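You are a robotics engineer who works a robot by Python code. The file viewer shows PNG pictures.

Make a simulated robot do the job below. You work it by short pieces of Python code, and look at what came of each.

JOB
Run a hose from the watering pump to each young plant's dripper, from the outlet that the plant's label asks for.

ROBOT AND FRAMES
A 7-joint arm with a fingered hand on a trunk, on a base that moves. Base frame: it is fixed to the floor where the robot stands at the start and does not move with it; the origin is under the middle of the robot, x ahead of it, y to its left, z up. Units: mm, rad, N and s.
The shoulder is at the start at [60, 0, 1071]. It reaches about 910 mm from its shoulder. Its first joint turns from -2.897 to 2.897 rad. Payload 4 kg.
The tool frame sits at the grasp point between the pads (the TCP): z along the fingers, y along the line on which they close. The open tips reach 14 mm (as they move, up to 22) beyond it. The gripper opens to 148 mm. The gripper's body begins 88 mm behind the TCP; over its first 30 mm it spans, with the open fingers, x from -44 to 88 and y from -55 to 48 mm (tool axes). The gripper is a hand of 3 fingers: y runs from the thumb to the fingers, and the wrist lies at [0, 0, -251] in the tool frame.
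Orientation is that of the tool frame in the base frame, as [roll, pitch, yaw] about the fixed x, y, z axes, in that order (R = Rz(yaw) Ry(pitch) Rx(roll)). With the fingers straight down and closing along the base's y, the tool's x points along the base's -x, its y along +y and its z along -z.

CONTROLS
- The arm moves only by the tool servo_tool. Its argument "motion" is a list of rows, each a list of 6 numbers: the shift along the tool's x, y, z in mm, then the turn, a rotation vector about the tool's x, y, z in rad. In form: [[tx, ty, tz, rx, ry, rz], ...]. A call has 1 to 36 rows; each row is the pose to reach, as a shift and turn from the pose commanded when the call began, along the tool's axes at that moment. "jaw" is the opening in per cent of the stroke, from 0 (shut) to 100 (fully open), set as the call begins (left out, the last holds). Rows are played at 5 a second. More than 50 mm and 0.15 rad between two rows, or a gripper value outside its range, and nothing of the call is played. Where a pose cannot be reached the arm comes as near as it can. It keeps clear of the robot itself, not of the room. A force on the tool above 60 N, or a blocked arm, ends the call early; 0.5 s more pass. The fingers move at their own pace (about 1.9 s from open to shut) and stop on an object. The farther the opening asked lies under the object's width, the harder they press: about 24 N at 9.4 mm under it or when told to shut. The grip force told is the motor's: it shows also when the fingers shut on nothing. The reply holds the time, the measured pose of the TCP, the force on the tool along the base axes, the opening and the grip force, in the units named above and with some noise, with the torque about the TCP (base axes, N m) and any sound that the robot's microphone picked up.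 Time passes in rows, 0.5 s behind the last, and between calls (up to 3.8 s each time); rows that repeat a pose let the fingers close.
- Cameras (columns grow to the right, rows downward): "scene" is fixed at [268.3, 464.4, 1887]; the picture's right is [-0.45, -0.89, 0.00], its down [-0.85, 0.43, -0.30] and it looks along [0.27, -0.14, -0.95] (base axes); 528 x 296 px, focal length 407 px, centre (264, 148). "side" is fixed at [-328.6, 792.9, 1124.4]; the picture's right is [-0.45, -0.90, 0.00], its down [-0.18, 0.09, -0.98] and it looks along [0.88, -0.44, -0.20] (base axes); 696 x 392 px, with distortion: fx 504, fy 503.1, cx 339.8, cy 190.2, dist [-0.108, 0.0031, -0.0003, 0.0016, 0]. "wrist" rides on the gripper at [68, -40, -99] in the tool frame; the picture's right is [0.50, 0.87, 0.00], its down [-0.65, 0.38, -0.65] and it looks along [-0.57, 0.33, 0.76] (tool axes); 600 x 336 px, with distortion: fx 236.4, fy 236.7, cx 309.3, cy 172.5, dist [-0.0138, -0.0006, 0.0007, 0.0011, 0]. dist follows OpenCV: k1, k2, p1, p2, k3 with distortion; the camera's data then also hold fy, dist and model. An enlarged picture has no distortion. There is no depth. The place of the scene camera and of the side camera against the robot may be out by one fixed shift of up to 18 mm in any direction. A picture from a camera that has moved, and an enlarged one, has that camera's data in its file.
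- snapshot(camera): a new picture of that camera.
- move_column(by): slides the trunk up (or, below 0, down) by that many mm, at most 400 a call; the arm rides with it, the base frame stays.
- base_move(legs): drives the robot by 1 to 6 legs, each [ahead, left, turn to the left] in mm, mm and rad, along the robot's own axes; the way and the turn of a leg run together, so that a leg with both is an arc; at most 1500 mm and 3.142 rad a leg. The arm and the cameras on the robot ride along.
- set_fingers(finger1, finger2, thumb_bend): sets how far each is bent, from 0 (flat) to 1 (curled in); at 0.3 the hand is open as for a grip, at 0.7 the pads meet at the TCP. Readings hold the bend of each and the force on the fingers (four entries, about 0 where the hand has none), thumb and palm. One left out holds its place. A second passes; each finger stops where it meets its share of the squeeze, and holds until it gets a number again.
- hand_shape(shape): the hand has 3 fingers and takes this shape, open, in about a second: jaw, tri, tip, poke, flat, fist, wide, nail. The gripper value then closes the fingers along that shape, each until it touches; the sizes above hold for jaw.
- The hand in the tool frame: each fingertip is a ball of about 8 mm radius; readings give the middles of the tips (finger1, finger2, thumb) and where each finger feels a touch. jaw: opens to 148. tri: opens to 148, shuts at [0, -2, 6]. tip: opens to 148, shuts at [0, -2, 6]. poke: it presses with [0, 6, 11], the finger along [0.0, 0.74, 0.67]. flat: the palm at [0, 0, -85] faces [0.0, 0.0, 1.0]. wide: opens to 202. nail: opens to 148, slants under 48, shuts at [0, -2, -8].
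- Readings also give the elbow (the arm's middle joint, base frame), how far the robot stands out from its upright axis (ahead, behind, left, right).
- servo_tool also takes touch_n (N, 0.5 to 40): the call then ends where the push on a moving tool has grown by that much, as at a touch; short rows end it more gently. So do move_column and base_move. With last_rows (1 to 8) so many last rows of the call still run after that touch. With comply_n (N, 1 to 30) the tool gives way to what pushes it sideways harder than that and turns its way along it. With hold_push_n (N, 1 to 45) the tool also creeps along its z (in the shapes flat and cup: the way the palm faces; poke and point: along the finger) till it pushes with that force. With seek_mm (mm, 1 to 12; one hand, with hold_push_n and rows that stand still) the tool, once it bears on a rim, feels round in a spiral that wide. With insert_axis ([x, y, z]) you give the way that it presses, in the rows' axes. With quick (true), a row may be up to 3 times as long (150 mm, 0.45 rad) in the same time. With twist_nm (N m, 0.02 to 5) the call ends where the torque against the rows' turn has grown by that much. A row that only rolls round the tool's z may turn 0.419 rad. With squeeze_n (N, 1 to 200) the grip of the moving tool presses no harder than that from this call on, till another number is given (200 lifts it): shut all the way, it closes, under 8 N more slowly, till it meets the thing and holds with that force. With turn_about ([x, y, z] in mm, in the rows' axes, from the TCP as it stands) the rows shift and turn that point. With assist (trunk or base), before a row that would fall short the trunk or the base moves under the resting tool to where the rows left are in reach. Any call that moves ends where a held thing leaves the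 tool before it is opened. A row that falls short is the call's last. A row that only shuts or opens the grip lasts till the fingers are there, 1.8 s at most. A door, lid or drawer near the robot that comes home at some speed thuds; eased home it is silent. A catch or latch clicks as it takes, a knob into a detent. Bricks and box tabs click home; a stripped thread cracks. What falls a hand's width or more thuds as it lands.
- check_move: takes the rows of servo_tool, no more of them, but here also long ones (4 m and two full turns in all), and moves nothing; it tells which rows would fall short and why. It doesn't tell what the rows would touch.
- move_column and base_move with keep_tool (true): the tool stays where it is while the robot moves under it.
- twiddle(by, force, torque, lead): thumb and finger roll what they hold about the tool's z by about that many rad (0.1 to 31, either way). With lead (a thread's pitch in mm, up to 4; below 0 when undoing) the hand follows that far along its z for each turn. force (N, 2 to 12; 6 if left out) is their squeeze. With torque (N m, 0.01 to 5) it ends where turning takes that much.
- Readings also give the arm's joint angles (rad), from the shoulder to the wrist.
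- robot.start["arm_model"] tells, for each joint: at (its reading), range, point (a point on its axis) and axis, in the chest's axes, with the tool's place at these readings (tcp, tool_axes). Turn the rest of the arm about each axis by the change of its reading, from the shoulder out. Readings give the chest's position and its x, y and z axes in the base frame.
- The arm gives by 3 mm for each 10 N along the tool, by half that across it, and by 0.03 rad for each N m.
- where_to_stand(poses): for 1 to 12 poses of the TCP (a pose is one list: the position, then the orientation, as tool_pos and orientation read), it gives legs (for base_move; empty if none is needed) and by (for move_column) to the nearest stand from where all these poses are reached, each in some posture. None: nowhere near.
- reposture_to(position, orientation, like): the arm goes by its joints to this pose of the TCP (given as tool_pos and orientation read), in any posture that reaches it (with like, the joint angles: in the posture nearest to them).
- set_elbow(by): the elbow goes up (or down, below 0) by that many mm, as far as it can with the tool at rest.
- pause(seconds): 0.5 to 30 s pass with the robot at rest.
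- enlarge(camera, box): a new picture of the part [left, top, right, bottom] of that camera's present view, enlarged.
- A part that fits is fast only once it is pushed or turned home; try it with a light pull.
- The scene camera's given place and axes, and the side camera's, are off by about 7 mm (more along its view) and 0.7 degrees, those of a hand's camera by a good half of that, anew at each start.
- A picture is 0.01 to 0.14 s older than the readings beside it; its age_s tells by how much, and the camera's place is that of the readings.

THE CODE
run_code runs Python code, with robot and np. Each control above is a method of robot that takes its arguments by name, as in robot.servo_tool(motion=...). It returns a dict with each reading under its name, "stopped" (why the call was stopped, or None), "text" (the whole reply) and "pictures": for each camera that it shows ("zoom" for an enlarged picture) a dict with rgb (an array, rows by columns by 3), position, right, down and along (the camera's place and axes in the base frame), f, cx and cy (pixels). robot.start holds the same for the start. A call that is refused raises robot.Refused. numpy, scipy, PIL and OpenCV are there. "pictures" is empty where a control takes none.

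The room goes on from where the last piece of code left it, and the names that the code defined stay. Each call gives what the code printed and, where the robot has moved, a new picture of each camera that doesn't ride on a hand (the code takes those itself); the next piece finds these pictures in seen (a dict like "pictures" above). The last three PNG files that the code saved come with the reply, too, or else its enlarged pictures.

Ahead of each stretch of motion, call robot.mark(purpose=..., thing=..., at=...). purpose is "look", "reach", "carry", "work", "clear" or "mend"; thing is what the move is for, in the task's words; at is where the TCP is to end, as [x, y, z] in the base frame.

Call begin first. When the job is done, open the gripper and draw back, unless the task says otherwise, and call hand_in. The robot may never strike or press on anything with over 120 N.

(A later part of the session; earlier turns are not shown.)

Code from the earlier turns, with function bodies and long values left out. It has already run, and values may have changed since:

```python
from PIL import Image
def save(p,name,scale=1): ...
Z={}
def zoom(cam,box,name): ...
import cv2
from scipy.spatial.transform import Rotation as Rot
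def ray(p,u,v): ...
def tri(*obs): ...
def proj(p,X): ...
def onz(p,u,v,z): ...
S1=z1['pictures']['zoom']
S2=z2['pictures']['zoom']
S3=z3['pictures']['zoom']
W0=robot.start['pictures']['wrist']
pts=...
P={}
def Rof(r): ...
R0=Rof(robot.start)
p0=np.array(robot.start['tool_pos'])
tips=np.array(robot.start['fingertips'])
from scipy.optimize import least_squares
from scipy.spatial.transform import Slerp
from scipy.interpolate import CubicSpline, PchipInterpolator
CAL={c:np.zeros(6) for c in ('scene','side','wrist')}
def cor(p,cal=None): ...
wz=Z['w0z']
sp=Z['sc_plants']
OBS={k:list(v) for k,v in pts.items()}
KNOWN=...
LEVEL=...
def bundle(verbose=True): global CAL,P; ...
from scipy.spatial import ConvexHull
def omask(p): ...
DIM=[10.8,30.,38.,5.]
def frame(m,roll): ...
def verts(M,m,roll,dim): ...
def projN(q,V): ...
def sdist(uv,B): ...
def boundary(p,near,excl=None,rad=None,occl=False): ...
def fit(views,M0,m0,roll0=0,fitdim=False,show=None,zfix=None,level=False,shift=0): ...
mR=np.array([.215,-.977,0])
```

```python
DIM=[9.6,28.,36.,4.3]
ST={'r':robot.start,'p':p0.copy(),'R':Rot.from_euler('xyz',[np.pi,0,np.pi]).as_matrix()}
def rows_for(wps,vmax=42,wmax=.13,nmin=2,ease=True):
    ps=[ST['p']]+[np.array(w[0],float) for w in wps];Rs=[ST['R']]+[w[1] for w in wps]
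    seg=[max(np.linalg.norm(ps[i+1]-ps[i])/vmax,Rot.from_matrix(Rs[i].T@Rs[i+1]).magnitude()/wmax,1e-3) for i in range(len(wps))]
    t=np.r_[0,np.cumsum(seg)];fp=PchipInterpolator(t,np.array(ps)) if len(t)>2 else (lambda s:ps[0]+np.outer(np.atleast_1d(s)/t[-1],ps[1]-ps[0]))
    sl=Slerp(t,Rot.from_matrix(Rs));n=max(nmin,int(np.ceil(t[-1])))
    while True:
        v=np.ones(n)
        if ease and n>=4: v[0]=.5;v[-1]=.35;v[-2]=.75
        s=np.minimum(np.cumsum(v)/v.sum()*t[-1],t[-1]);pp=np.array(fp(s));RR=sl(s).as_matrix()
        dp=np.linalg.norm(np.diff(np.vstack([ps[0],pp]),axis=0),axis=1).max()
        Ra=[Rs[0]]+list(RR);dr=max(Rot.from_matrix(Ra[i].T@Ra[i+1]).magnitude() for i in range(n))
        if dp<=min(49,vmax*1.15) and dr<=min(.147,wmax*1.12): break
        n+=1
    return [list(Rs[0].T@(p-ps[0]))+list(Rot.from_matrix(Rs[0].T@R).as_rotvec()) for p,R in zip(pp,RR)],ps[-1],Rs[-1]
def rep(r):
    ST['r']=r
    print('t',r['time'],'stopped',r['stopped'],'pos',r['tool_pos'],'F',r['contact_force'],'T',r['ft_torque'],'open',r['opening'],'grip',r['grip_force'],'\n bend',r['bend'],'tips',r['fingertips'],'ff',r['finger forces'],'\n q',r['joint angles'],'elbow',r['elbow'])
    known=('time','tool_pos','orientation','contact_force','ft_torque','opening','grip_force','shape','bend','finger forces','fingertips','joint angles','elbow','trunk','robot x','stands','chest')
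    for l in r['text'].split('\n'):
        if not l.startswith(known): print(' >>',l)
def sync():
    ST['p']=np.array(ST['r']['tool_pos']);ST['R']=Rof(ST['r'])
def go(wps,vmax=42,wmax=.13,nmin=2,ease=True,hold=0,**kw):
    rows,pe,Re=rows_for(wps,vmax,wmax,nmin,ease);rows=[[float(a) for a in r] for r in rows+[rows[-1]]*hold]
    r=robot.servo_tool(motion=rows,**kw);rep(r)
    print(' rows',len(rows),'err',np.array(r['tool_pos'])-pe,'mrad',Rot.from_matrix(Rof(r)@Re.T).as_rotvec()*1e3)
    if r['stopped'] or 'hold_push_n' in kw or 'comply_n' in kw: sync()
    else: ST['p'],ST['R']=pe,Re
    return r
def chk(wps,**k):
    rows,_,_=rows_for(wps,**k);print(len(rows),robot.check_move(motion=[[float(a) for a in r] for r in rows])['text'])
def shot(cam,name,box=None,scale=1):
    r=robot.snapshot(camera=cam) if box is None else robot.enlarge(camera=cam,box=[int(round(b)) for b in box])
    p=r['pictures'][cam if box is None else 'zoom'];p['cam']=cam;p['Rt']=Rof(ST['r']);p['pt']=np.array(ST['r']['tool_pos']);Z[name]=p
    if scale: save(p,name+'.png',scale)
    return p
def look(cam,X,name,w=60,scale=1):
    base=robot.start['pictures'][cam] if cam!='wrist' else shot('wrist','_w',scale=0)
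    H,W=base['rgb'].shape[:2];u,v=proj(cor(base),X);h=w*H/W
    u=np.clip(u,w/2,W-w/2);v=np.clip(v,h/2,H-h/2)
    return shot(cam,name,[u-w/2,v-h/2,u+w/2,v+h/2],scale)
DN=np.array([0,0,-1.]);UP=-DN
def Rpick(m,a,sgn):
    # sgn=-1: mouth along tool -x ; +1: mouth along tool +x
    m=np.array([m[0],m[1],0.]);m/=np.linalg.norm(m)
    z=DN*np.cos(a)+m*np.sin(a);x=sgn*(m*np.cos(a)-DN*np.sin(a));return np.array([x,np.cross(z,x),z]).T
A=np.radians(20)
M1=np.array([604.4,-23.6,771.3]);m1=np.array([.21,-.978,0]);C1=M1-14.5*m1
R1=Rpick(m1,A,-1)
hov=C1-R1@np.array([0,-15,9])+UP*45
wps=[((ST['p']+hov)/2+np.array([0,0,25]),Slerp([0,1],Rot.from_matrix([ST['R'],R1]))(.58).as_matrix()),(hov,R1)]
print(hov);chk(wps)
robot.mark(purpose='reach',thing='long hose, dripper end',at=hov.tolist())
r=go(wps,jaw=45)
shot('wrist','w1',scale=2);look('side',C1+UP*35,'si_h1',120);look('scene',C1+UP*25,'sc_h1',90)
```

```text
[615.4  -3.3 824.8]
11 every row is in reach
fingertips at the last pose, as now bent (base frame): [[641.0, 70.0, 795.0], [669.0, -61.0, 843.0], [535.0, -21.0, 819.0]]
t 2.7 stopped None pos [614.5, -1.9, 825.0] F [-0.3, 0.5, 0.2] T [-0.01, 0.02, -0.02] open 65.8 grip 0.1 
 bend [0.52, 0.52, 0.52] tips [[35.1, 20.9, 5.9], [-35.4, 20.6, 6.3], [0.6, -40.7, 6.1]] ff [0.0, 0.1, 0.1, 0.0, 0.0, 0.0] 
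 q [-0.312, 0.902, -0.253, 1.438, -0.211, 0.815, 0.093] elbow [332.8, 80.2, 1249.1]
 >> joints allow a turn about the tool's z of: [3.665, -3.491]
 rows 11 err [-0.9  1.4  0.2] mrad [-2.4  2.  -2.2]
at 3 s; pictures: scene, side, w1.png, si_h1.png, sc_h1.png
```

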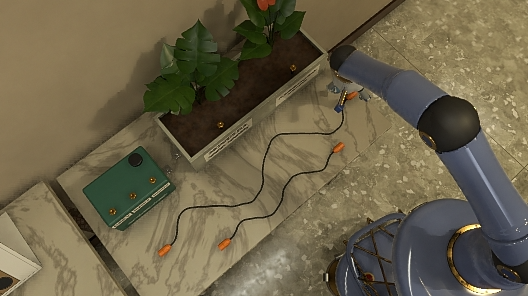

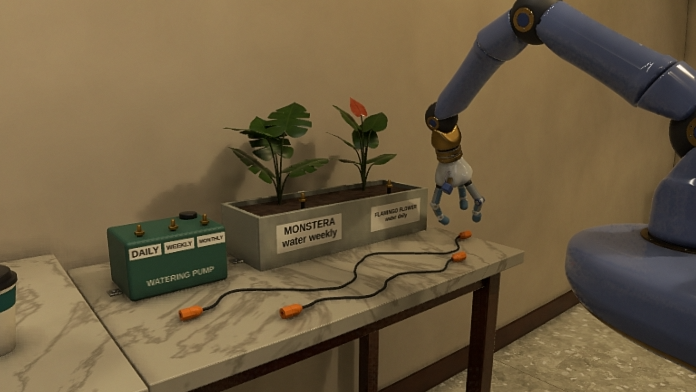

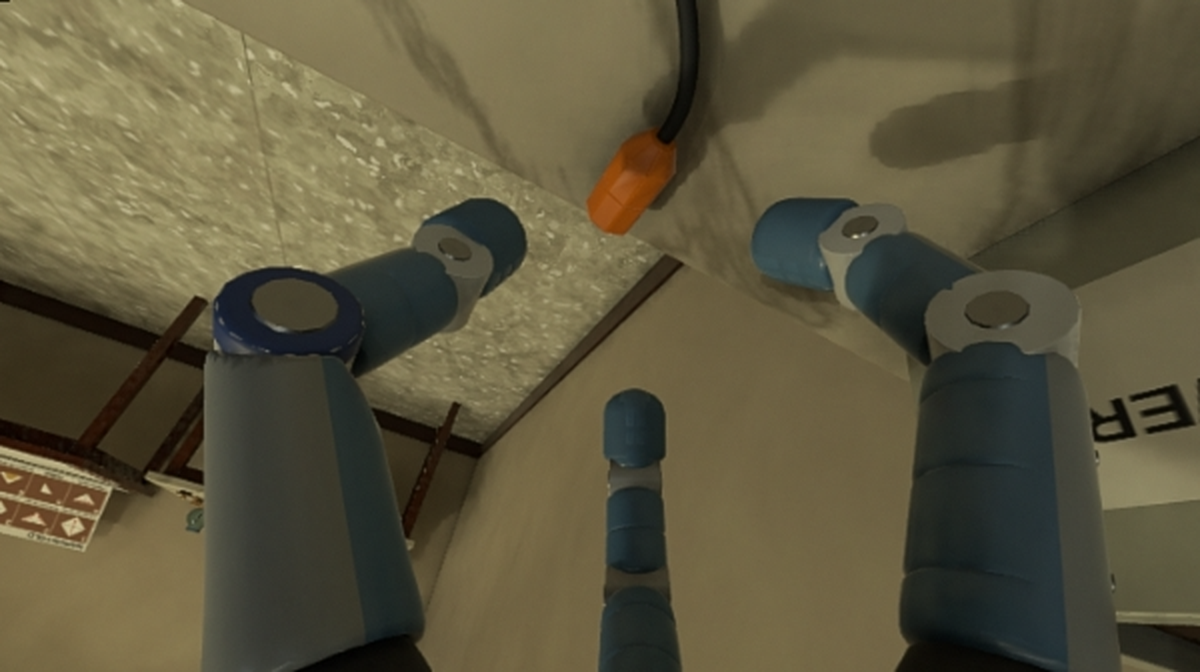

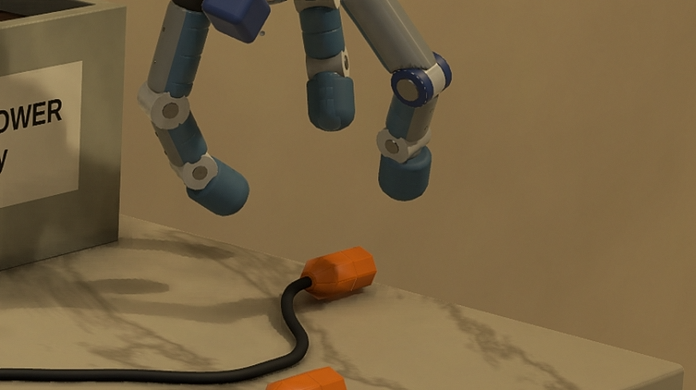

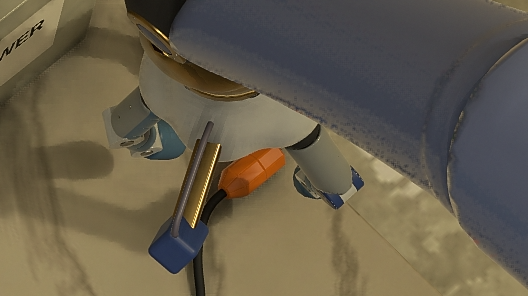

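```python
def tipsW(r=None):
    r=r or ST['r'];return np.array(r['tool_pos'])+np.array(r['fingertips'])@Rof(r).T
def overlay(p,name,Xs=(),rad=9.5,scale=1,conn=None):
    q=cor(p);im=cv2.resize(np.ascontiguousarray(p['rgb']).astype('uint8'),None,fx=scale,fy=scale,interpolation=cv2.INTER_CUBIC)
    for X in Xs:
        d=X-q['position'];d/=np.linalg.norm(d);a,b=frame(d,0);uv=(projN(q,[X+rad*(np.cos(t)*a+np.sin(t)*b) for t in np.linspace(0,6.283,40)])+.5)*scale-.5
        cv2.polylines(im,[uv.round().astype(np.int32)],True,(0,255,0),1);c=(proj(q,X)+.5)*scale-.5;cv2.circle(im,tuple(c.round().astype(int).tolist()),1,(255,255,0),-1)
    if conn:
        uv=(projN(q,verts(*conn,DIM))+.5)*scale-.5;cv2.polylines(im,[uv[ConvexHull(uv).vertices].round().astype(np.int32)],True,(0,255,255),1)
    Image.fromarray(im).save(name)
T=tipsW()
w1=Z['w1']
OBS['long_R_tail']+=[(w1,665/2,135/2)]
OBS['pl_FRbot']+=[(Z['si_h1'],117,241)]
KNOWN+=[(T[0],Z['si_h1'],226,192,1.),(T[1],Z['si_h1'],331,108,1.),(T[2],Z['si_h1'],404,177,1.),
        (T[0],w1,797/2,241/2,1.),(T[1],w1,634/2,420/2,1.),(T[2],w1,484/2,240/2,1.)]
bundle()
c1=fit([Z['si_right'],Z['sc_LR'],w1],M1,m1,shift=.7,level=True)
overlay(w1,'o1.png',T,scale=2,conn=c1);overlay(Z['si_h1'],'o2.png',T,conn=c1,scale=1.5)
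```

```text
daily_tip [583.  734.3 889.4] [0.3, 0.2]
weekly_tip [595.3 674.3 889.7] [0.2, 0.8]
monthly_tip [608.6 614.2 889.8] [0.2, 0.4]
mons_tip [660.1 394.  900.8] [0.1, 0.4]
flam_tip [716.9 141.8 901.1] [0.6, 0.6, 1.1]
long_L_mouth [447.9 692.3 769. ] [0.0, 0.1]
long_L_tail [455.2 656.4 769.5] [0.2, 0.4]
short_L_mouth [387.7 543.3 768.4] [0.3, 0.9]
short_L_tail [394.5 506.2 769.4] [0.3, 0.8]
long_R_tail [602.5   8.7 769.3] [0.2, 0.1, 1.2, 0.6]
short_R_tail [477.6 130.7 769.4] [0.0, 0.1, 1.3]
table_corner [469.9 -72.  760. ] [1.4, 1.1, 3.8]
pl_FRtop [719.3  23.8 870. ] [0.2, 0.8, 0.9]
pl_FRbot [717.6  24.6 760.2] [0.4, 1.8, 0.4]
fl_TR [710.6  53.1 849. ] [0.0, 0.4, 0.6]
fl_BR [709.4  53.5 789.7] [0.1, 0.9, 0.6]
fl_TL [673.9 217.1 849. ] [0.0, 0.3, 0.5]
fl_BL [672.7 217.8 789.6] [0.0, 0.9, 1.6]
pl_FLtop [609.4 508.3 870.2] [0.2, 0.4]
known side [-0.2 -0.1]
known side [1.  0.1]
known side [1.2 0.2]
known scene [-0.1 -0.1]
known scene [1.1 3.6]
known side [ 1.6 -1.8]
known side [-0.2  1.9]
known side [-3.2  0.3]
known wrist [-0.2  1. ]
known wrist [ 0.3 -0.4]
known wrist [0.6 0.1]
{'scene': array([ -3.9,   6.6,  11.7,  -0.3,  -1.1, -14.6]), 'side': array([11.2, -2.3, -7.7, -2.3, -1.9,  1.5]), 'wrist': array([-4.8, -2. ,  9.4,  4.3, -4.9,  2.7])} [2.8 1.8 1.4] 32.984782975711944
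mouth [616.2 -31.9 760.3] axis [0.223, -0.975, -0.007] yaw -77.1 roll -14 dim [ 9.6 28.  36.   4.3] rms 0.66 [-0.6 -6.  -0.3  2.9 -2.1 -0. ]
at 3 s; pictures: o1.png, o2.png
```

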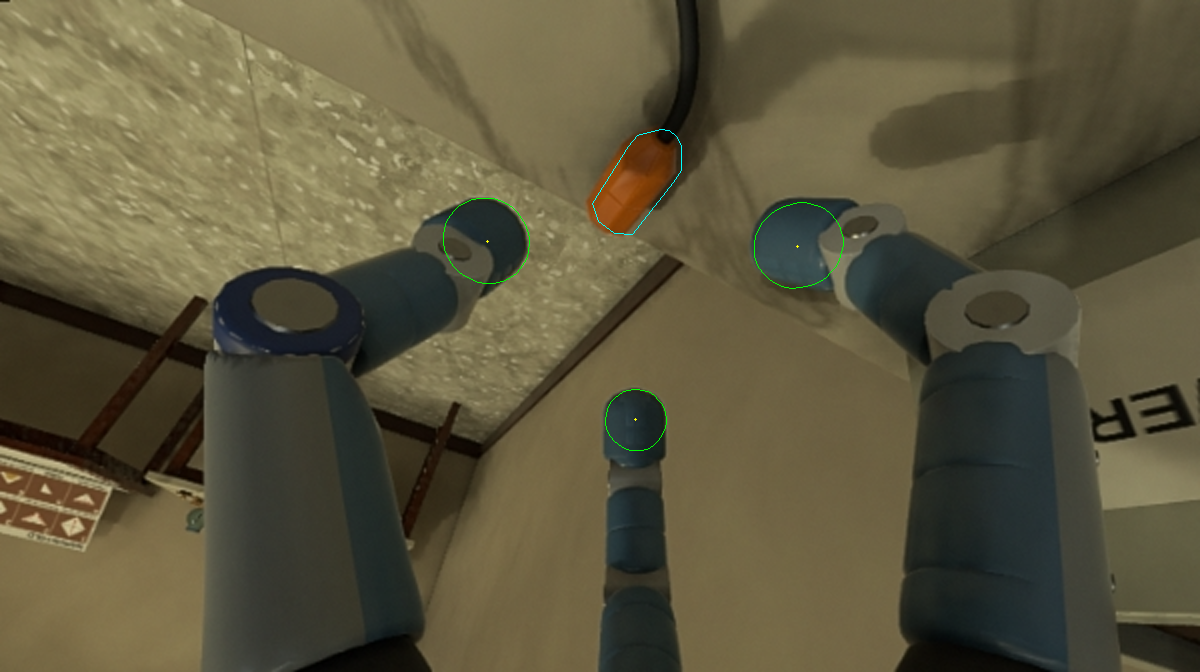

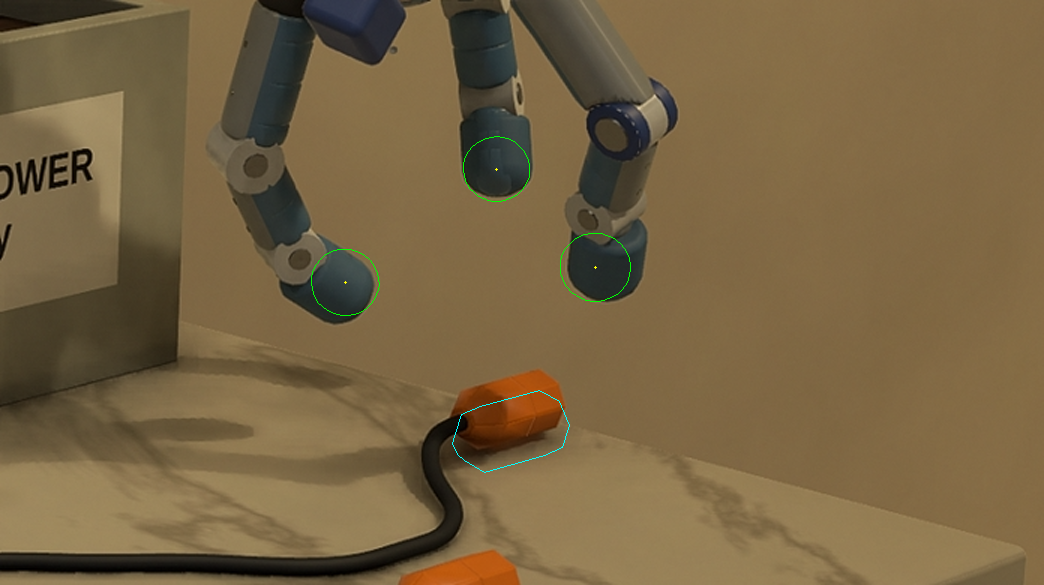

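```python
AZ=np.radians([30,150,-90])
def pose_of(r): return np.array(r['tool_pos']),Rof(r)
H0=pose_of(robot.start);H1=pose_of(ST['r']);sh0=Z['si_hand'];sh1=Z['si_h1']
# (pose,state,finger,joint(2,3,4=tip),side,pic,u,v)
JOINT=[(H1,1,2,2,1,w1,294/2,305/2),(H1,1,2,3,1,w1,454/2,248/2),(H1,1,0,2,-1,w1,997/2,309/2),(H1,1,0,3,-1,w1,860/2,227/2),
(H0,0,2,2,1,W0,261/2,303/2),(H0,0,2,3,1,W0,288/2,176/2),(H0,0,0,2,-1,W0,1055/2,307/2),(H0,0,0,3,-1,W0,1004/2,177/2),
(H1,1,0,2,-1,sh1,255/1.5,166/1.5),(H1,1,0,3,-1,sh1,300/1.5,259/1.5),(H1,1,2,2,1,sh1,611/1.5,132/1.5),(H1,1,2,3,1,sh1,588/1.5,219/1.5),
(H0,0,1,2,-1,sh0,207,234),(H0,0,1,3,-1,sh0,184,287),(H0,0,2,2,1,sh0,413,236),(H0,0,2,3,1,sh0,417,290),
(H0,0,0,4,0,sh0,372,331),(H0,0,1,4,0,sh0,177,318),(H0,0,2,4,0,sh0,411,319),(H0,0,0,4,0,Z['sc_hand'],343,262),(H0,0,1,4,0,Z['sc_hand'],249,131),
(H1,1,0,4,0,sh1,226,192),(H1,1,1,4,0,sh1,331,108),(H1,1,2,4,0,sh1,404,177),(H1,1,0,4,0,w1,797/2,241/2),(H1,1,1,4,0,w1,634/2,420/2),(H1,1,2,4,0,w1,484/2,240/2),
(H0,0,1,4,0,W0,632/2,490/2)]
G=np.array([65,-48,78,-15,60,-42,52,-10,10,9,2,0.])
TIPR=[82,41]
def jpos(g,H,st,f,j,sd):
    j2=g[4*st:4*st+2];j3=g[4*st+2:4*st+4];tp=np.array([TIPR[st],6.]);d=(tp-j3)/np.linalg.norm(tp-j3)
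    rz={2:j2,3:j3,4:tp+g[10]*np.array([d[1],-d[0]])+g[11]*d}[j];h=sd*(g[8] if j==2 else g[9]);a=AZ[f]
    return H[0]+H[1]@np.array([rz[0]*np.cos(a)-h*np.sin(a),rz[0]*np.sin(a)+h*np.cos(a),rz[1]])
KNOWN=[];VERT=[('pl_FRtop','pl_FRbot'),('fl_TR','fl_BR'),('fl_TL','fl_BL')];EXTRA=[]
def bundle(verbose=True):
    global CAL,P,G
    ks=list(OBS)
    def un(x): return {'scene':x[0:6],'side':x[6:12],'wrist':x[12:18]},x[18:21],x[21:33],x[33:].reshape(-1,3)
    def mm(p,X,u,v,cal):
        q=cor(p,cal);return (proj(q,X)-[u,v])/q['f']*((X-q['position'])@q['along'])
    def res(x,show=False):
        cal,sh,g,Xs=un(x);r=[];D=dict(zip(ks,Xs))
        for k in ks:
            e=[mm(p,D[k],u,v,cal) for p,u,v in OBS[k]]
            for ee,(p,u,v) in zip(e,OBS[k]):
                dep=np.linalg.norm(D[k]-p['position']); r+=list(ee/max(0.4,1.0*dep/p['f']))
            if show: print(k,D[k],[round(float(np.linalg.norm(a)),1) for a in e])
        es=[]
        for H,st,f,j,sd,p,u,v in JOINT:
            e=mm(p,jpos(g,H,st,f,j,sd),u,v,cal);r+=list(e/((.4 if p['cam']=='wrist' else .7) if j<4 else (1 if p['cam']!='scene' else 1.5)));es.append(round(float(np.linalg.norm(e)),1))
        if show: print('joints',es)
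        for X,p,u,v,s in KNOWN:
            e=mm(p,X,u,v,cal);r+=list(e/s)
            if show: print('known',p['cam'],e)
        nl=np.linalg.norm
        r+=[(nl(g[0:2]-g[2:4])-nl(g[4:6]-g[6:8]))*3,(nl(g[2:4]-[82,6])-nl(g[6:8]-[41,6]))*3,g[10]/3,g[11]/2]
        for a,b in LEVEL: r.append((D[a][2]-D[b][2])/0.5)
        for a,b in VERT: r+=list((D[a]-D[b])[:2]/.8)
        for k,i,val,s in EXTRA: r.append((D[k][i]-val)/s)
        for c in('scene','side'): r+=list((cal[c][:3]-sh)/6)+list(cal[c][3:]/9)
        r+=list(sh/10)+list(cal['wrist'][:3]/3.5)+list(cal['wrist'][3:]/6)
        return np.array(r)
    x0=np.r_[CAL['scene'],CAL['side'],CAL['wrist'],np.zeros(3),G,np.concatenate([tri(*[(cor(p),u,v) for p,u,v in OBS[k]])[0] for k in ks])]
    s=least_squares(res,x0,loss='soft_l1',f_scale=2)
    CAL,sh,G,Xs=un(s.x);P=dict(zip(ks,Xs))
    if verbose: res(s.x,True)
    print(CAL,sh,G,s.cost)
bundle()
c1=fit([Z['si_right'],Z['sc_LR'],w1],P['long_R_tail']+36*m1,m1)
overlay(w1,'o1.png',T,rad=8,scale=2,conn=c1);overlay(Z['si_h1'],'o2.png',T,rad=8,conn=c1,scale=1.5)
```

```text
daily_tip [582.5 736.6 890.7] [0.3, 0.2]
weekly_tip [594.8 676.5 890.9] [0.2, 0.7]
monthly_tip [608.1 616.2 891. ] [0.3, 0.4]
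mons_tip [659.4 395.5 902.2] [0.1, 0.3]
flam_tip [716.5 142.5 902.4] [0.5, 0.9, 1.2]
long_L_mouth [447.1 694.6 769.9] [0.0, 0.0]
long_L_tail [454.4 658.7 770.5] [0.2, 0.3]
short_L_mouth [386.7 545.4 769.4] [0.3, 0.9]
short_L_tail [393.4 508.2 770.5] [0.3, 0.8]
long_R_tail [601.3   9.3 770.4] [0.2, 0.1, 0.2, 0.4]
short_R_tail [476.2 131.7 770.5] [0.1, 0.1, 1.1]
table_corner [468.5 -72.3 760.5] [1.9, 1.3, 5.4]
pl_FRtop [718.7  23.9 871.3] [0.2, 0.6, 1.3]
pl_FRbot [718.5  23.8 760.7] [0.5, 1.9, 0.3]
fl_TR [709.7  53.5 850.3] [0.1, 0.5, 1.6]
fl_BR [709.4  53.4 790.6] [0.1, 1.5, 0.5]
fl_TL [672.6 218.4 850.5] [0.0, 0.3, 1.0]
fl_BL [672.3 218.5 790.6] [0.0, 0.5, 2.5]
pl_FLtop [608.7 510.  871.4] [0.2, 0.3]
joints [1.4, 3.4, 3.2, 1.8, 0.8, 0.2, 0.2, 0.1, 0.8, 4.2, 2.0, 2.9, 1.3, 0.3, 0.6, 1.7, 0.4, 0.6, 0.6, 0.4, 1.6, 1.1, 0.9, 1.6, 1.2, 1.5, 1.2, 0.6]
{'scene': array([ -4.8,   9.6,  15.4,  -1.1,  -0.6, -15.8]), 'side': array([ 9. ,  1.4, -6.2, -2.5, -2.1,  0.1]), 'wrist': array([-3.7, -4.3,  2.6,  5.3,  1.2,  1.3])} [1.6 4.5 3.2] [ 65.9 -46.8  77.5 -15.1  60.8 -45.9  50.3 -13.8   9.1   8.3   1.5  -1.7] 97.6615511817028
mouth [609.8 -26.  769.4] axis [0.227, -0.973, -0.038] yaw -76.9 roll -15 dim [ 9.6 28.  36.   4.3] rms 0.54
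at 3 s; pictures: o1.png, o2.png
```

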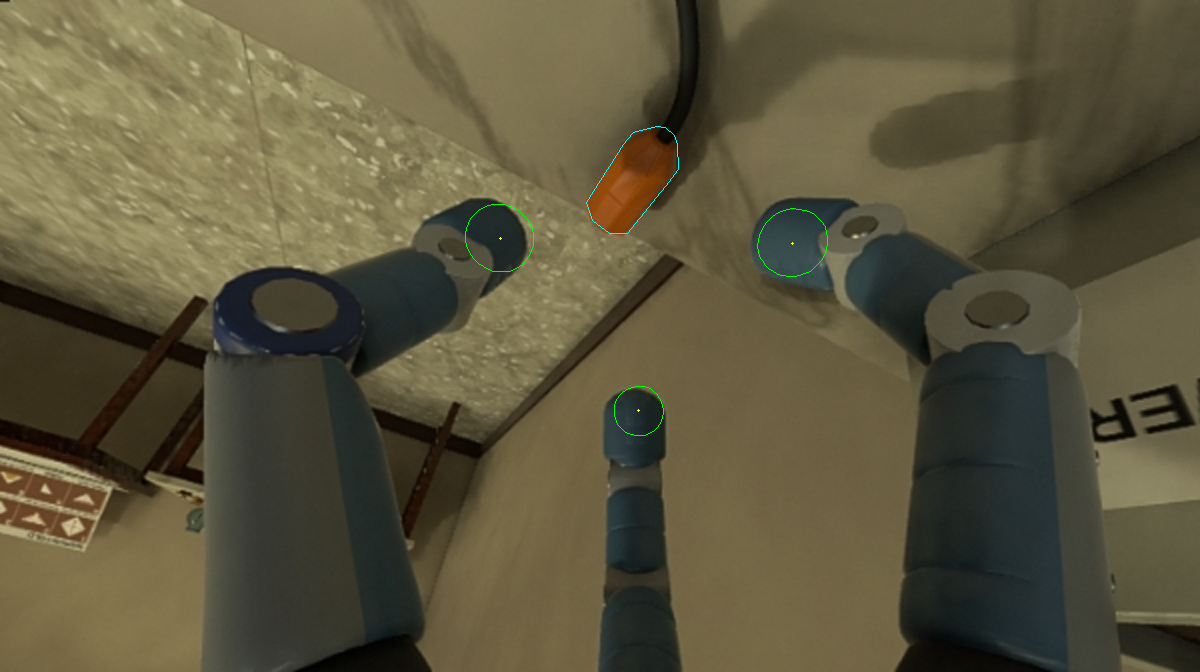

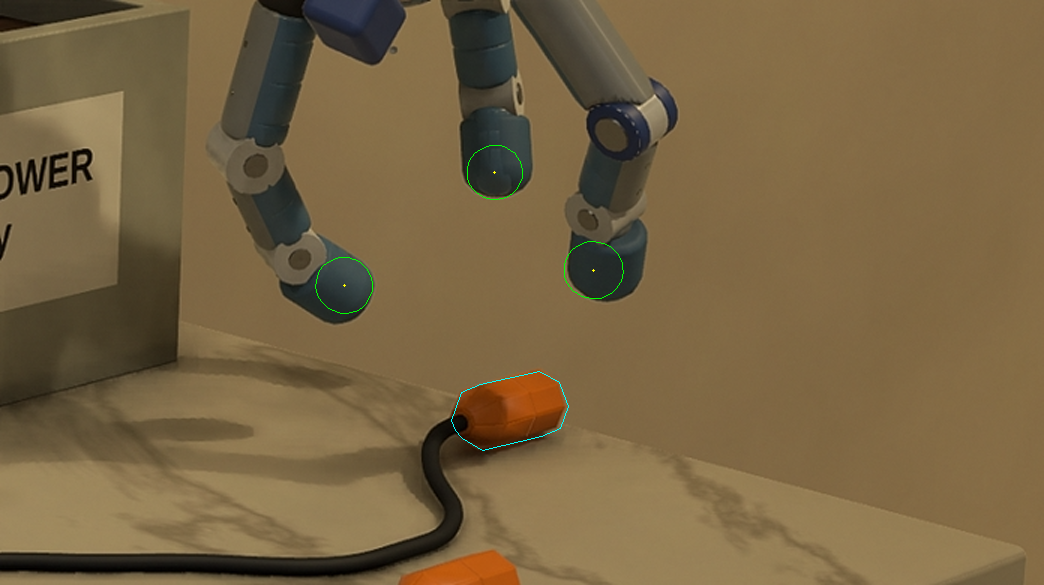

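```python
import inspect
G=np.r_[G[:12],G[4:8]]
def jpos(g,H,st,f,j,sd):
    o=12 if (st==1 and f==2) else 4*st
    j2=g[o:o+2];j3=g[o+2:o+4];tp=np.array([TIPR[st],6.]);d=(tp-j3)/np.linalg.norm(tp-j3)
    rz={2:j2,3:j3,4:tp+g[10]*np.array([d[1],-d[0]])+g[11]*d}[j];h=sd*(g[8] if j==2 else g[9]);a=AZ[f]
    return H[0]+H[1]@np.array([rz[0]*np.cos(a)-h*np.sin(a),rz[0]*np.sin(a)+h*np.cos(a),rz[1]])
def bundle(verbose=True):
    global CAL,P,G
    ks=list(OBS)
    def un(x): return {'scene':x[0:6],'side':x[6:12],'wrist':x[12:18]},x[18:21],x[21:37],x[37:].reshape(-1,3)
    def mm(p,X,u,v,cal):
        q=cor(p,cal);return (proj(q,X)-[u,v])/q['f']*((X-q['position'])@q['along'])
    def res(x,show=False):
        cal,sh,g,Xs=un(x);r=[];D=dict(zip(ks,Xs))
        for k in ks:
            e=[mm(p,D[k],u,v,cal) for p,u,v in OBS[k]]
            for ee,(p,u,v) in zip(e,OBS[k]):
                dep=np.linalg.norm(D[k]-p['position']); r+=list(ee/max(0.4,1.0*dep/p['f']))
            if show: print(k,D[k],[round(float(np.linalg.norm(a)),1) for a in e])
        es=[]
        for H,st,f,j,sd,p,u,v in JOINT:
            e=mm(p,jpos(g,H,st,f,j,sd),u,v,cal);r+=list(e/((.4 if p['cam']=='wrist' else .7) if j<4 else (1 if p['cam']!='scene' else 1.5)));es.append(round(float(np.linalg.norm(e)),1))
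        if show: print('joints',es)
        for X,p,u,v,s in KNOWN:
            e=mm(p,X,u,v,cal);r+=list(e/s)
            if show: print('known',p['cam'],e)
        nl=np.linalg.norm
        for o in (4,12): r+=[(nl(g[0:2]-g[2:4])-nl(g[o:o+2]-g[o+2:o+4]))*2,(nl(g[2:4]-[82,6])-nl(g[o+2:o+4]-[41,6]))*2]
        r+=[g[10]/3,g[11]/2]
        for a,b in LEVEL: r.append((D[a][2]-D[b][2])/0.5)
        for a,b in VERT: r+=list((D[a]-D[b])[:2]/.8)
        for k,i,val,s in EXTRA: r.append((D[k][i]-val)/s)
        for c in('scene','side'): r+=list((cal[c][:3]-sh)/6)+list(cal[c][3:]/9)
        r+=list(sh/10)+list(cal['wrist'][:3]/3.5)+list(cal['wrist'][3:]/6)
        return np.array(r)
    x0=np.r_[CAL['scene'],CAL['side'],CAL['wrist'],np.zeros(3),G,np.concatenate([tri(*[(cor(p),u,v) for p,u,v in OBS[k]])[0] for k in ks])]
    s=least_squares(res,x0,loss='soft_l1',f_scale=2)
    CAL,sh,G,Xs=un(s.x);P=dict(zip(ks,Xs))
    if verbose: res(s.x,True)
    print(CAL,sh,G,s.cost)
OBS['table_corner']=OBS['table_corner'][:2]
bundle()
c1=fit([Z['si_right'],Z['sc_LR'],w1],P['long_R_tail']+36*m1,m1)
```

```text
daily_tip [581.2 735.8 890.4] [0.3, 0.2]
weekly_tip [593.6 675.7 890.7] [0.2, 0.8]
monthly_tip [607.  615.5 890.7] [0.2, 0.4]
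mons_tip [658.6 395.2 902. ] [0.1, 0.4]
flam_tip [715.9 142.6 902.1] [0.6, 0.8, 1.1]
long_L_mouth [446.1 693.6 769.9] [0.0, 0.1]
long_L_tail [453.4 657.7 770.4] [0.2, 0.4]
short_L_mouth [385.9 544.5 769.4] [0.4, 0.9]
short_L_tail [392.7 507.4 770.4] [0.3, 0.7]
long_R_tail [601.1   9.5 770.3] [0.2, 0.0, 0.6, 0.4]
short_R_tail [476.  131.6 770.5] [0.1, 0.1, 1.4]
table_corner [469.4 -70.8 760.8] [1.1, 0.1]
pl_FRtop [718.3  24.3 871.1] [0.2, 0.7, 1.3]
pl_FRbot [717.9  24.2 760.8] [0.4, 1.3, 0.4]
fl_TR [709.4  53.8 850.1] [0.1, 0.6, 1.6]
fl_BR [709.   53.6 790.5] [0.1, 1.4, 0.7]
fl_TL [671.9 218.4 850.3] [0.0, 0.3, 0.7]
fl_BL [671.7 218.5 790.5] [0.0, 0.6, 2.7]
pl_FLtop [607.8 509.5 871.2] [0.2, 0.4]
joints [0.2, 0.6, 0.3, 0.2, 0.8, 0.6, 0.4, 0.6, 1.3, 0.6, 0.4, 0.4, 1.0, 0.8, 0.2, 1.2, 0.3, 0.7, 0.7, 0.2, 1.3, 0.9, 1.0, 1.6, 1.1, 1.7, 1.4, 0.5]
{'scene': array([ -6.3,   7. ,  13.8,   0.2,  -1.5, -13.9]), 'side': array([ 9. , -0.7, -6.5, -2.7, -1.7,  1.5]), 'wrist': array([-3.6, -4.3,  1.8,  7.1,  2.5, -0. ])} [1.  2.6 2.6] [ 66.4 -46.6  78.4 -14.2  59.4 -44.5  53.  -10.7   8.4   6.8   1.5  -1.7
  62.2 -46.4  47.9 -14.8] 38.17439571308377
mouth [609.7 -25.7 769.4] axis [0.227, -0.973, -0.033] yaw -76.9 roll -15 dim [ 9.6 28.  36.   4.3] rms 0.55
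at 3 s; pictures: none, as the robot has not moved
```

```python
r=robot.set_fingers(finger1=.692,finger2=.692);rep(r)
shot('wrist','w2',scale=2);look('side',C1+UP*35,'si_h2',120)
overlay(Z['si_h2'],'si_h2.png',tipsW(),rad=8,conn=c1,scale=1.5)
```

```text
t 4.0 stopped None pos [614.9, -1.6, 825.2] F [-0.3, -0.6, -0.4] T [0.01, -0.03, 0.02] open 32.9 grip 0.0 
 bend [0.68, 0.68, 0.52] tips [[10.0, 5.7, 7.8], [-10.2, 6.5, 6.8], [0.6, -40.7, 6.1]] ff [0.1, 0.0, 0.1, 0.0, 0.0, 0.0] 
 q [-0.314, 0.901, -0.251, 1.44, -0.211, 0.812, 0.091] elbow [332.8, 80.2, 1249.1]
 >> mean force: [0.28, -0.09, 0.28]
at 4 s; pictures: scene, side, w2.png, si_h2.png
```

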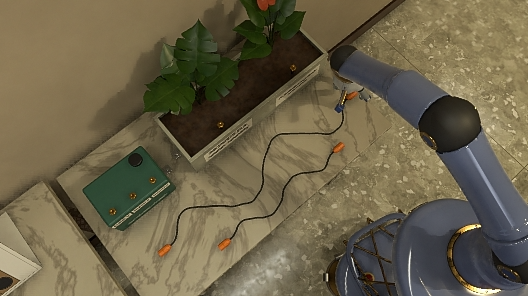

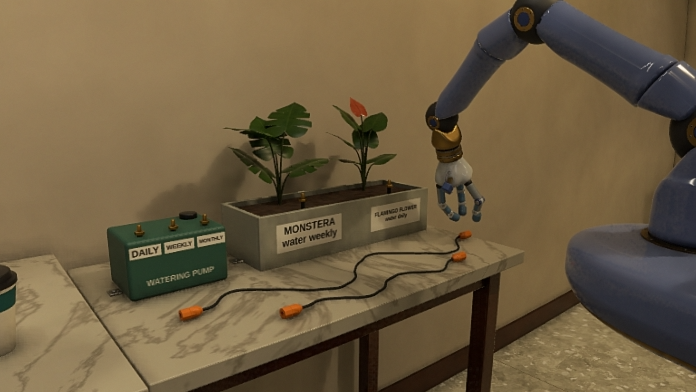

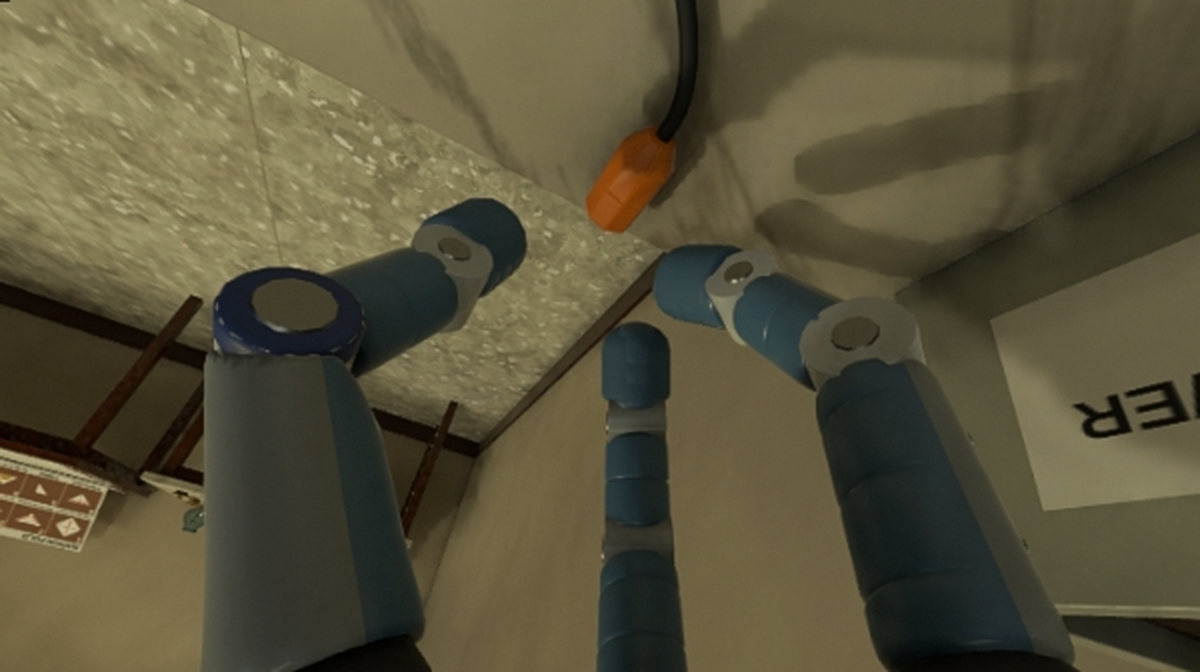

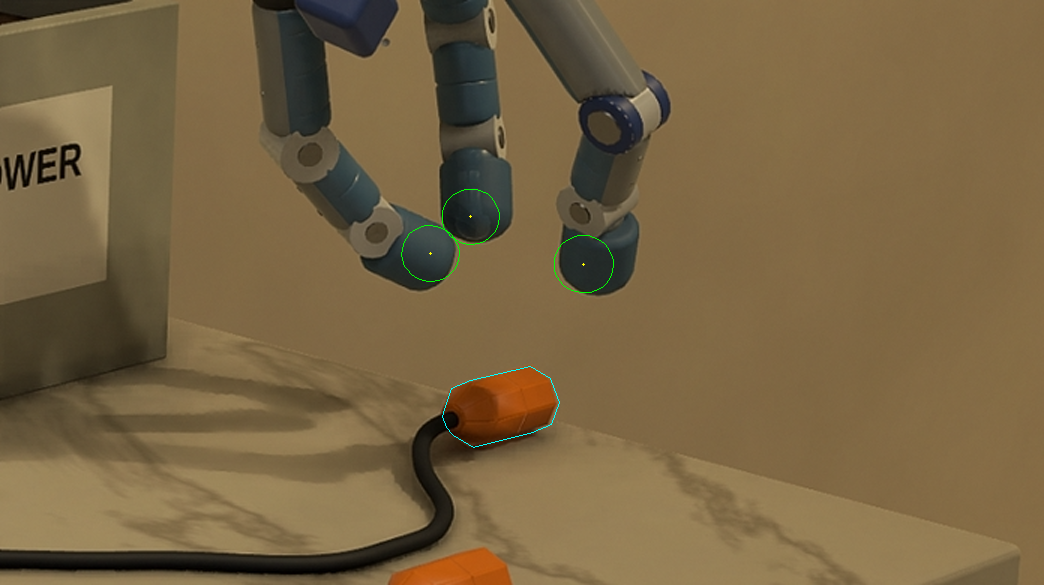

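```python
TZ=760.8
def grasp_pose(M,m,sgn,a=np.radians(18),roll=np.radians(4.5),s=15.5,gap=2.5,clear=.4,tp=None):
    tp=np.array(ST['r']['fingertips']) if tp is None else tp
    m=np.array([m[0],m[1],0.]);m/=np.linalg.norm(m);Rb=Rpick(m,a,sgn);yv=Rb[:,1]
    Rc=[Rot.from_rotvec(m*k*roll).as_matrix()@Rb for k in(1,-1)];R=max(Rc,key=lambda R:R[2,1])   # thumb side lower
    w=tp@R.T;mid=w[:2].mean(0);tgt=M-s*m+yv*(9+8+gap)
    p=tgt-mid;p[2]=TZ+8+clear-w[:,2].min()
    return p,R
M1=P['long_R_tail']+36*np.array([.22,-.9755,0]);m1=np.array([.22,-.9755,0])
g1,Rg1=grasp_pose(M1,m1,-1);print(g1,(g1+np.array(ST['r']['fingertips'])@Rg1.T))
robot.mark(purpose='reach',thing='long hose, dripper end',at=g1.tolist())
r=go([(g1+UP*22,Rg1),(g1+UP*3,Rg1)],vmax=14)
shot('wrist','w3',scale=0);look('side',C1+UP*10,'si_h3',64,0)
overlay(Z['w3'],'o1.png',tipsW(),rad=8,scale=2,conn=c1);overlay(Z['si_h3'],'o2.png',tipsW(),rad=8,conn=c1,scale=1.5);print(tipsW())
```

```text
[617.7  -5.3 779.2] [[622.5   3.  769.2]
 [626.8 -15.4 776.4]
 [578.8 -15.5 770.1]]
t 5.3 stopped None pos [617.1, -3.3, 781.3] F [0.4, -0.4, 0.0] T [-0.02, -0.04, -0.01] open 32.4 grip 0.1 
 bend [0.69, 0.69, 0.52] tips [[7.4, 4.9, 5.6], [-8.3, 5.6, 6.4], [0.6, -40.7, 6.1]] ff [0.0, 0.0, 0.1, 0.0, 0.0, 0.1] 
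 q [-0.293, 0.939, -0.243, 1.524, -0.204, 0.606, 0.108] elbow [342.4, 73.5, 1239.7]
 >> joints allow a turn about the tool's z of: [3.665, -3.665]
 rows 5 err [-0.6  2.  -0.9] mrad [-4.1  1.1  3.3]
[[621.3   3.1 774.1]
 [625.  -11.6 778.3]
 [578.3 -13.6 772.2]]
at 5 s; pictures: scene, side, o1.png, o2.png
```

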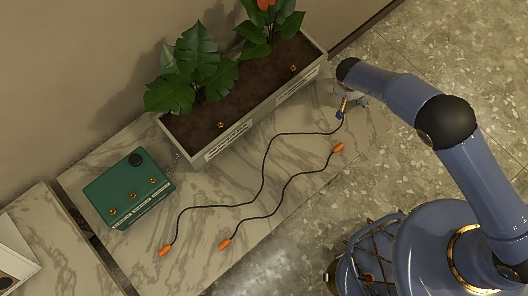

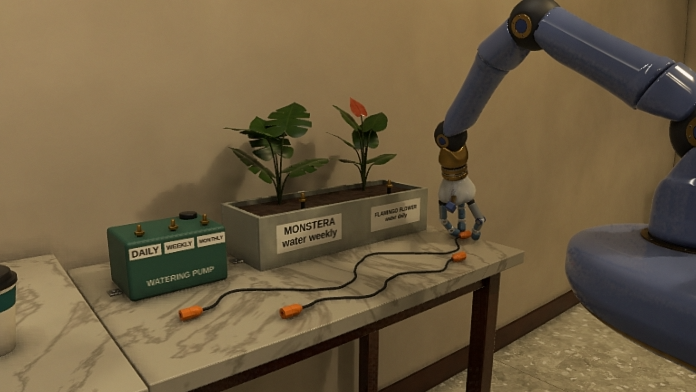

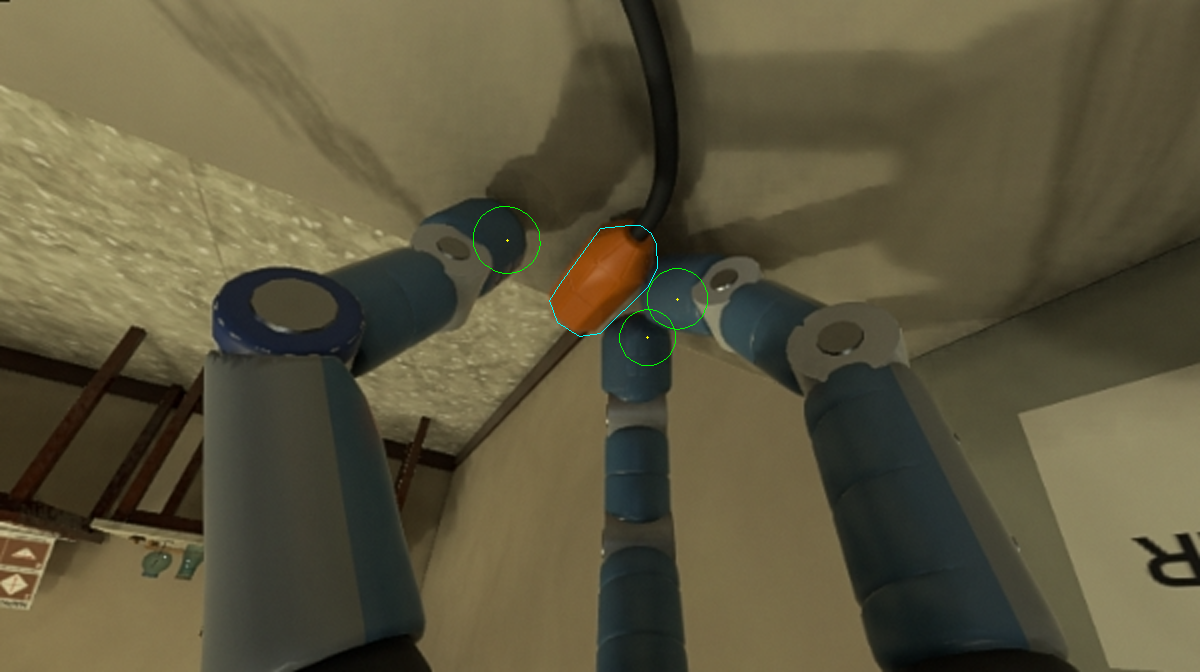

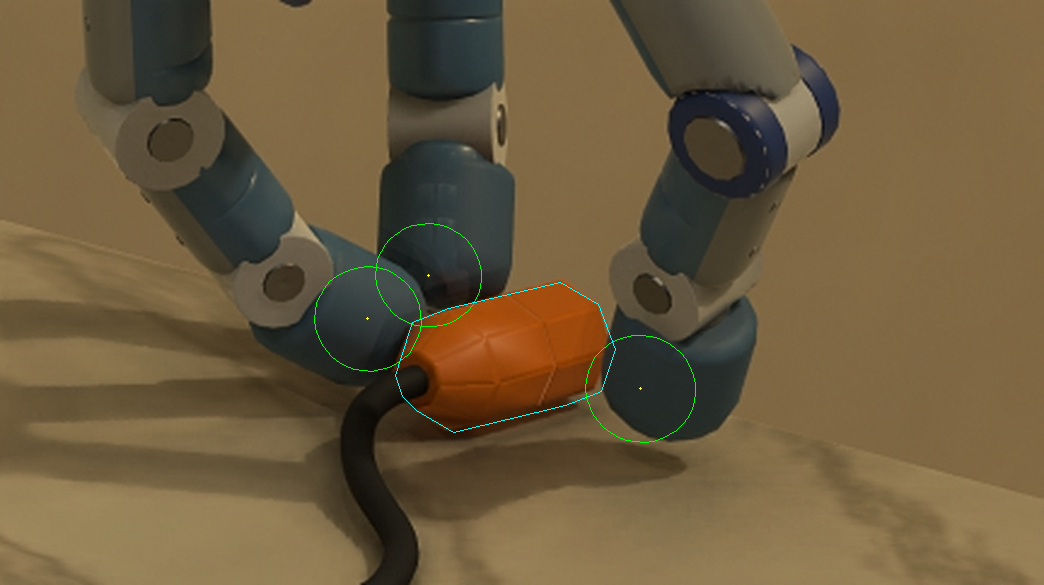

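```python
TPN=np.array([[7.8,4.5,6],[-7.8,4.5,6],[0,-41,6.]])
g1,Rg1=grasp_pose(M1,m1,-1,a=np.radians(20),roll=np.radians(3),tp=TPN,s=16,gap=2);print(g1,g1+TPN@Rg1.T)
g1c=g1-np.array([-.6,1.4,0])
r=go([(g1c+UP*2,Rg1),(g1c-UP*2.5,Rg1)],vmax=1.2,wmax=.02,touch_n=2.0,ease=False)
print(tipsW())
shot('wrist','w4',scale=0);look('side',C1+UP*10,'si_h4',64,0)
overlay(Z['w4'],'o1.png',tipsW(),rad=8,scale=2,conn=c1);overlay(Z['si_h4'],'o2.png',tipsW(),rad=8,conn=c1,scale=1.5)
```

```text
[618.9  -4.9 777.3] [[622.6   1.4 769.2]
 [625.5 -13.  774.5]
 [579.7 -15.8 769.5]]
t 7.2 stopped stopped in row 7: the force on the tool changed by as much as was asked; the commanded pose now lies on the row's line, as far along as the tool got pos [619.8, -6.1, 777.5] F [0.9, -0.3, 0.5] T [0.01, 0.05, -0.02] open 32.4 grip 0.6 
 bend [0.69, 0.69, 0.52] tips [[8.9, 5.2, 4.8], [-8.3, 5.6, 6.4], [-0.5, -41.7, 6.3]] ff [0.0, 0.0, 0.0, 0.0, 0.9, 0.1] 
 q [-0.314, 0.976, -0.26, 1.477, -0.213, 0.651, 0.126] elbow [344.7, 82.9, 1228.0]
 >> touch: [-, -, [4.4, -45.1, 14.5]]
 >> joints allow a turn about the tool's z of: [3.665, -3.665]
 >> stopped in row 7: the force on the tool changed by as much as was asked; the commanded pose now lies on the row's line, as far along as the tool got
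 rows 7 err [0.3 0.2 2.7] mrad [1.9 3.4 1.4]
[[623.7   1.7 770.2]
 [627.6 -14.6 774.6]
 [580.  -17.8 769.7]]
at 7 s; pictures: scene, side, o1.png, o2.png
```

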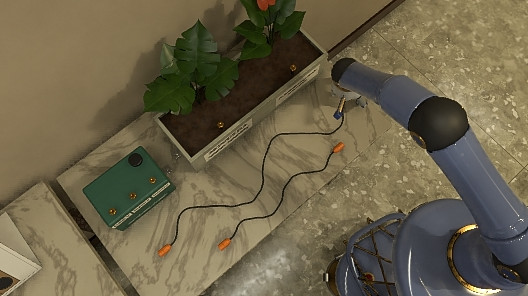

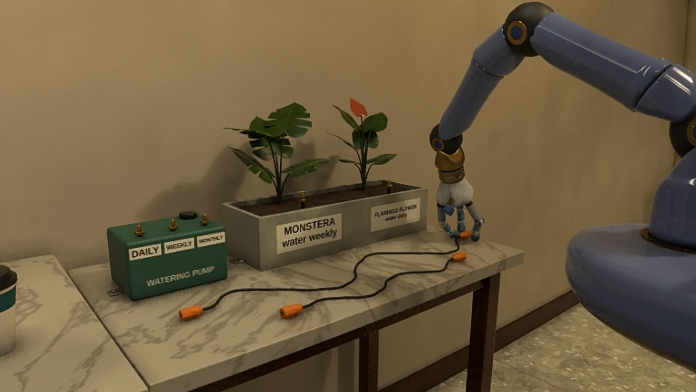

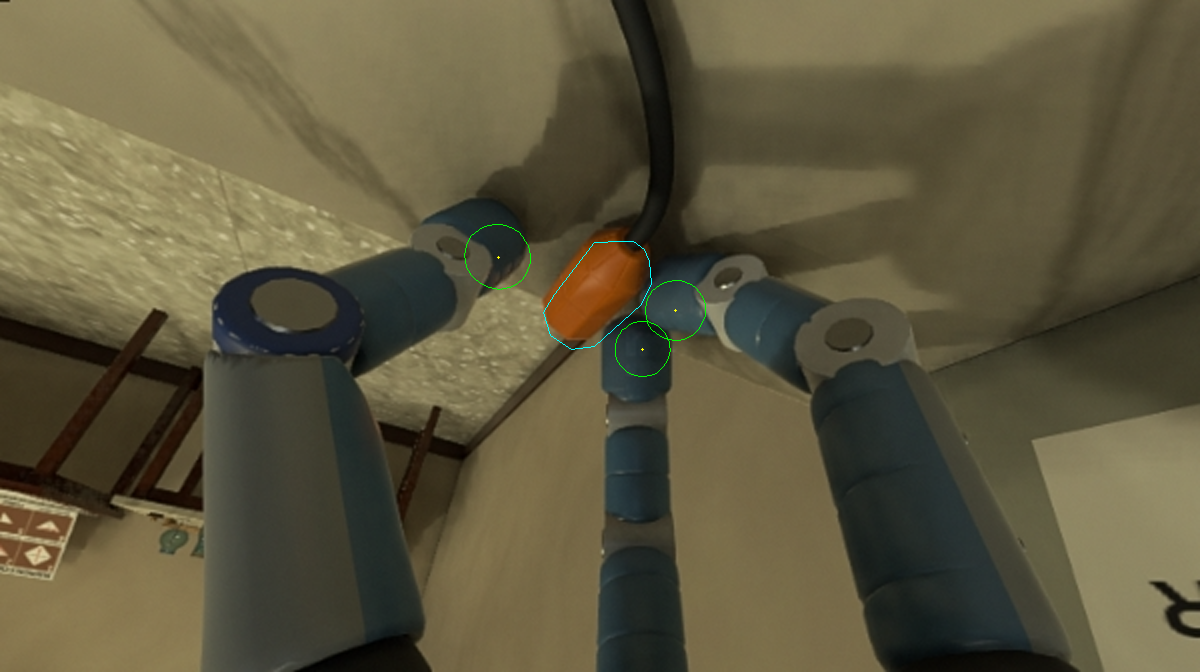

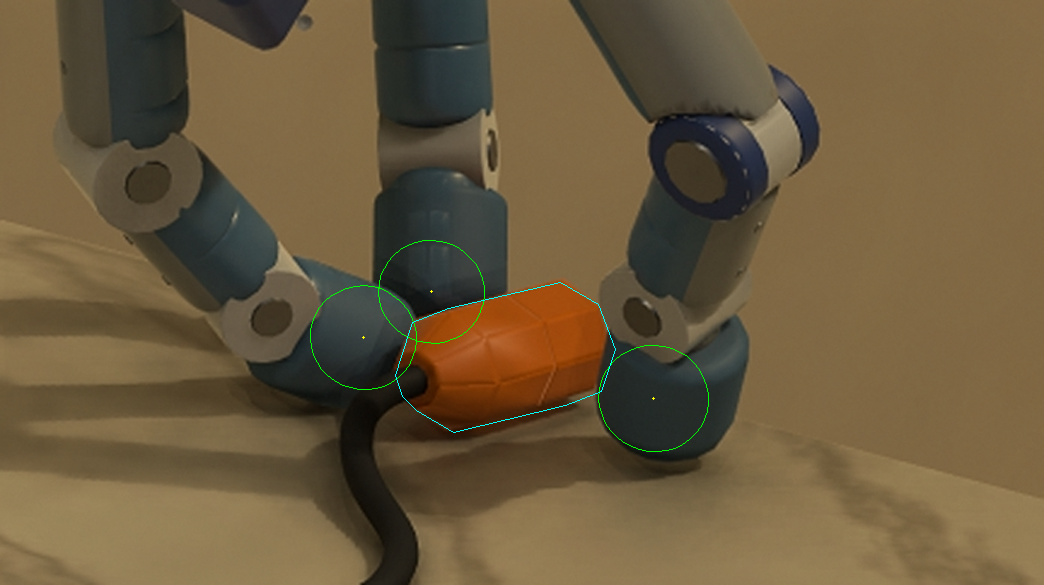

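```python
print(np.array(r['tool_pos'])+Rof(r)@[4.4,-45.1,14.5])
for i in range(4):
    s=robot.snapshot(camera='wrist');print(s.get('time'),s.get('tool_pos'),s.get('orientation'),s.get('contact_force'),s['pictures']['wrist']['position'],s.get('fingertips'))
print(s['text']);print(Z['w4']['position'],np.array(r['tool_pos'])+Rof(r)@[68,-40,-99])
for k in('w1','w2','w3','w4'): print(k,Z[k]['Rt'].T@(Z[k]['position']-Z[k]['pt']),(Z[k]['Rt'].T@Z[k]['along'])*1000)
print(R0.T@(W0['position']-p0),R0.T@W0['along']*1000)
```

```text
[576.8 -16.7 760.2]
None None None None [555.   82.  845.1] None
None None None None [555.   82.  845.1] None
None None None None [555.   82.  845.1] None
None None None None [555.   82.  845.1] None
taken
[555.   82.  845.1] [555.9  79.5 845.5]
w1 [  66.1  -37.7 -100.1] [-565.3  323.5  758.8]
w2 [ 68.7 -38.2 -99.8] [-566.5  326.2  756.8]
w3 [  66.   -40.  -100.1] [-564.7  329.   756.8]
w4 [ 70.6 -40.3 -99.6] [-568.5  325.2  755.7]
[ 68.4 -38.1 -99.4] [-566.3  328.   756. ]
at 7 s; pictures: none, as the robot has not moved
```

```python
ST['p']=np.array([g1c[0],g1c[1],777.2]);ST['R']=Rg1
r=robot.set_fingers(thumb_bend=.7);rep(r)
shot('wrist','w5',scale=2);look('side',C1+UP*10,'si_h5',64,1.5)
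```

```text
t 8.1 stopped None pos [618.9, -5.6, 779.3] F [-1.7, -0.3, 3.3] T [-0.05, 0.16, -0.02] open 20.7 grip 1.4 
 bend [0.69, 0.69, 0.6] tips [[9.2, 5.1, 6.4], [-8.3, 5.6, 6.4], [-0.2, -31.2, 7.8]] ff [0.0, 0.0, 0.1, 0.0, 3.5, 0.1] 
 q [-0.314, 0.974, -0.26, 1.475, -0.213, 0.656, 0.124] elbow [344.7, 82.9, 1228.0]
 >> mean force: [-1.05, -0.02, 2.74]
 >> touch: [-, -, [4.9, -33.3, 16.1]]
at 8 s; pictures: scene, side, w5.png, si_h5.png
```

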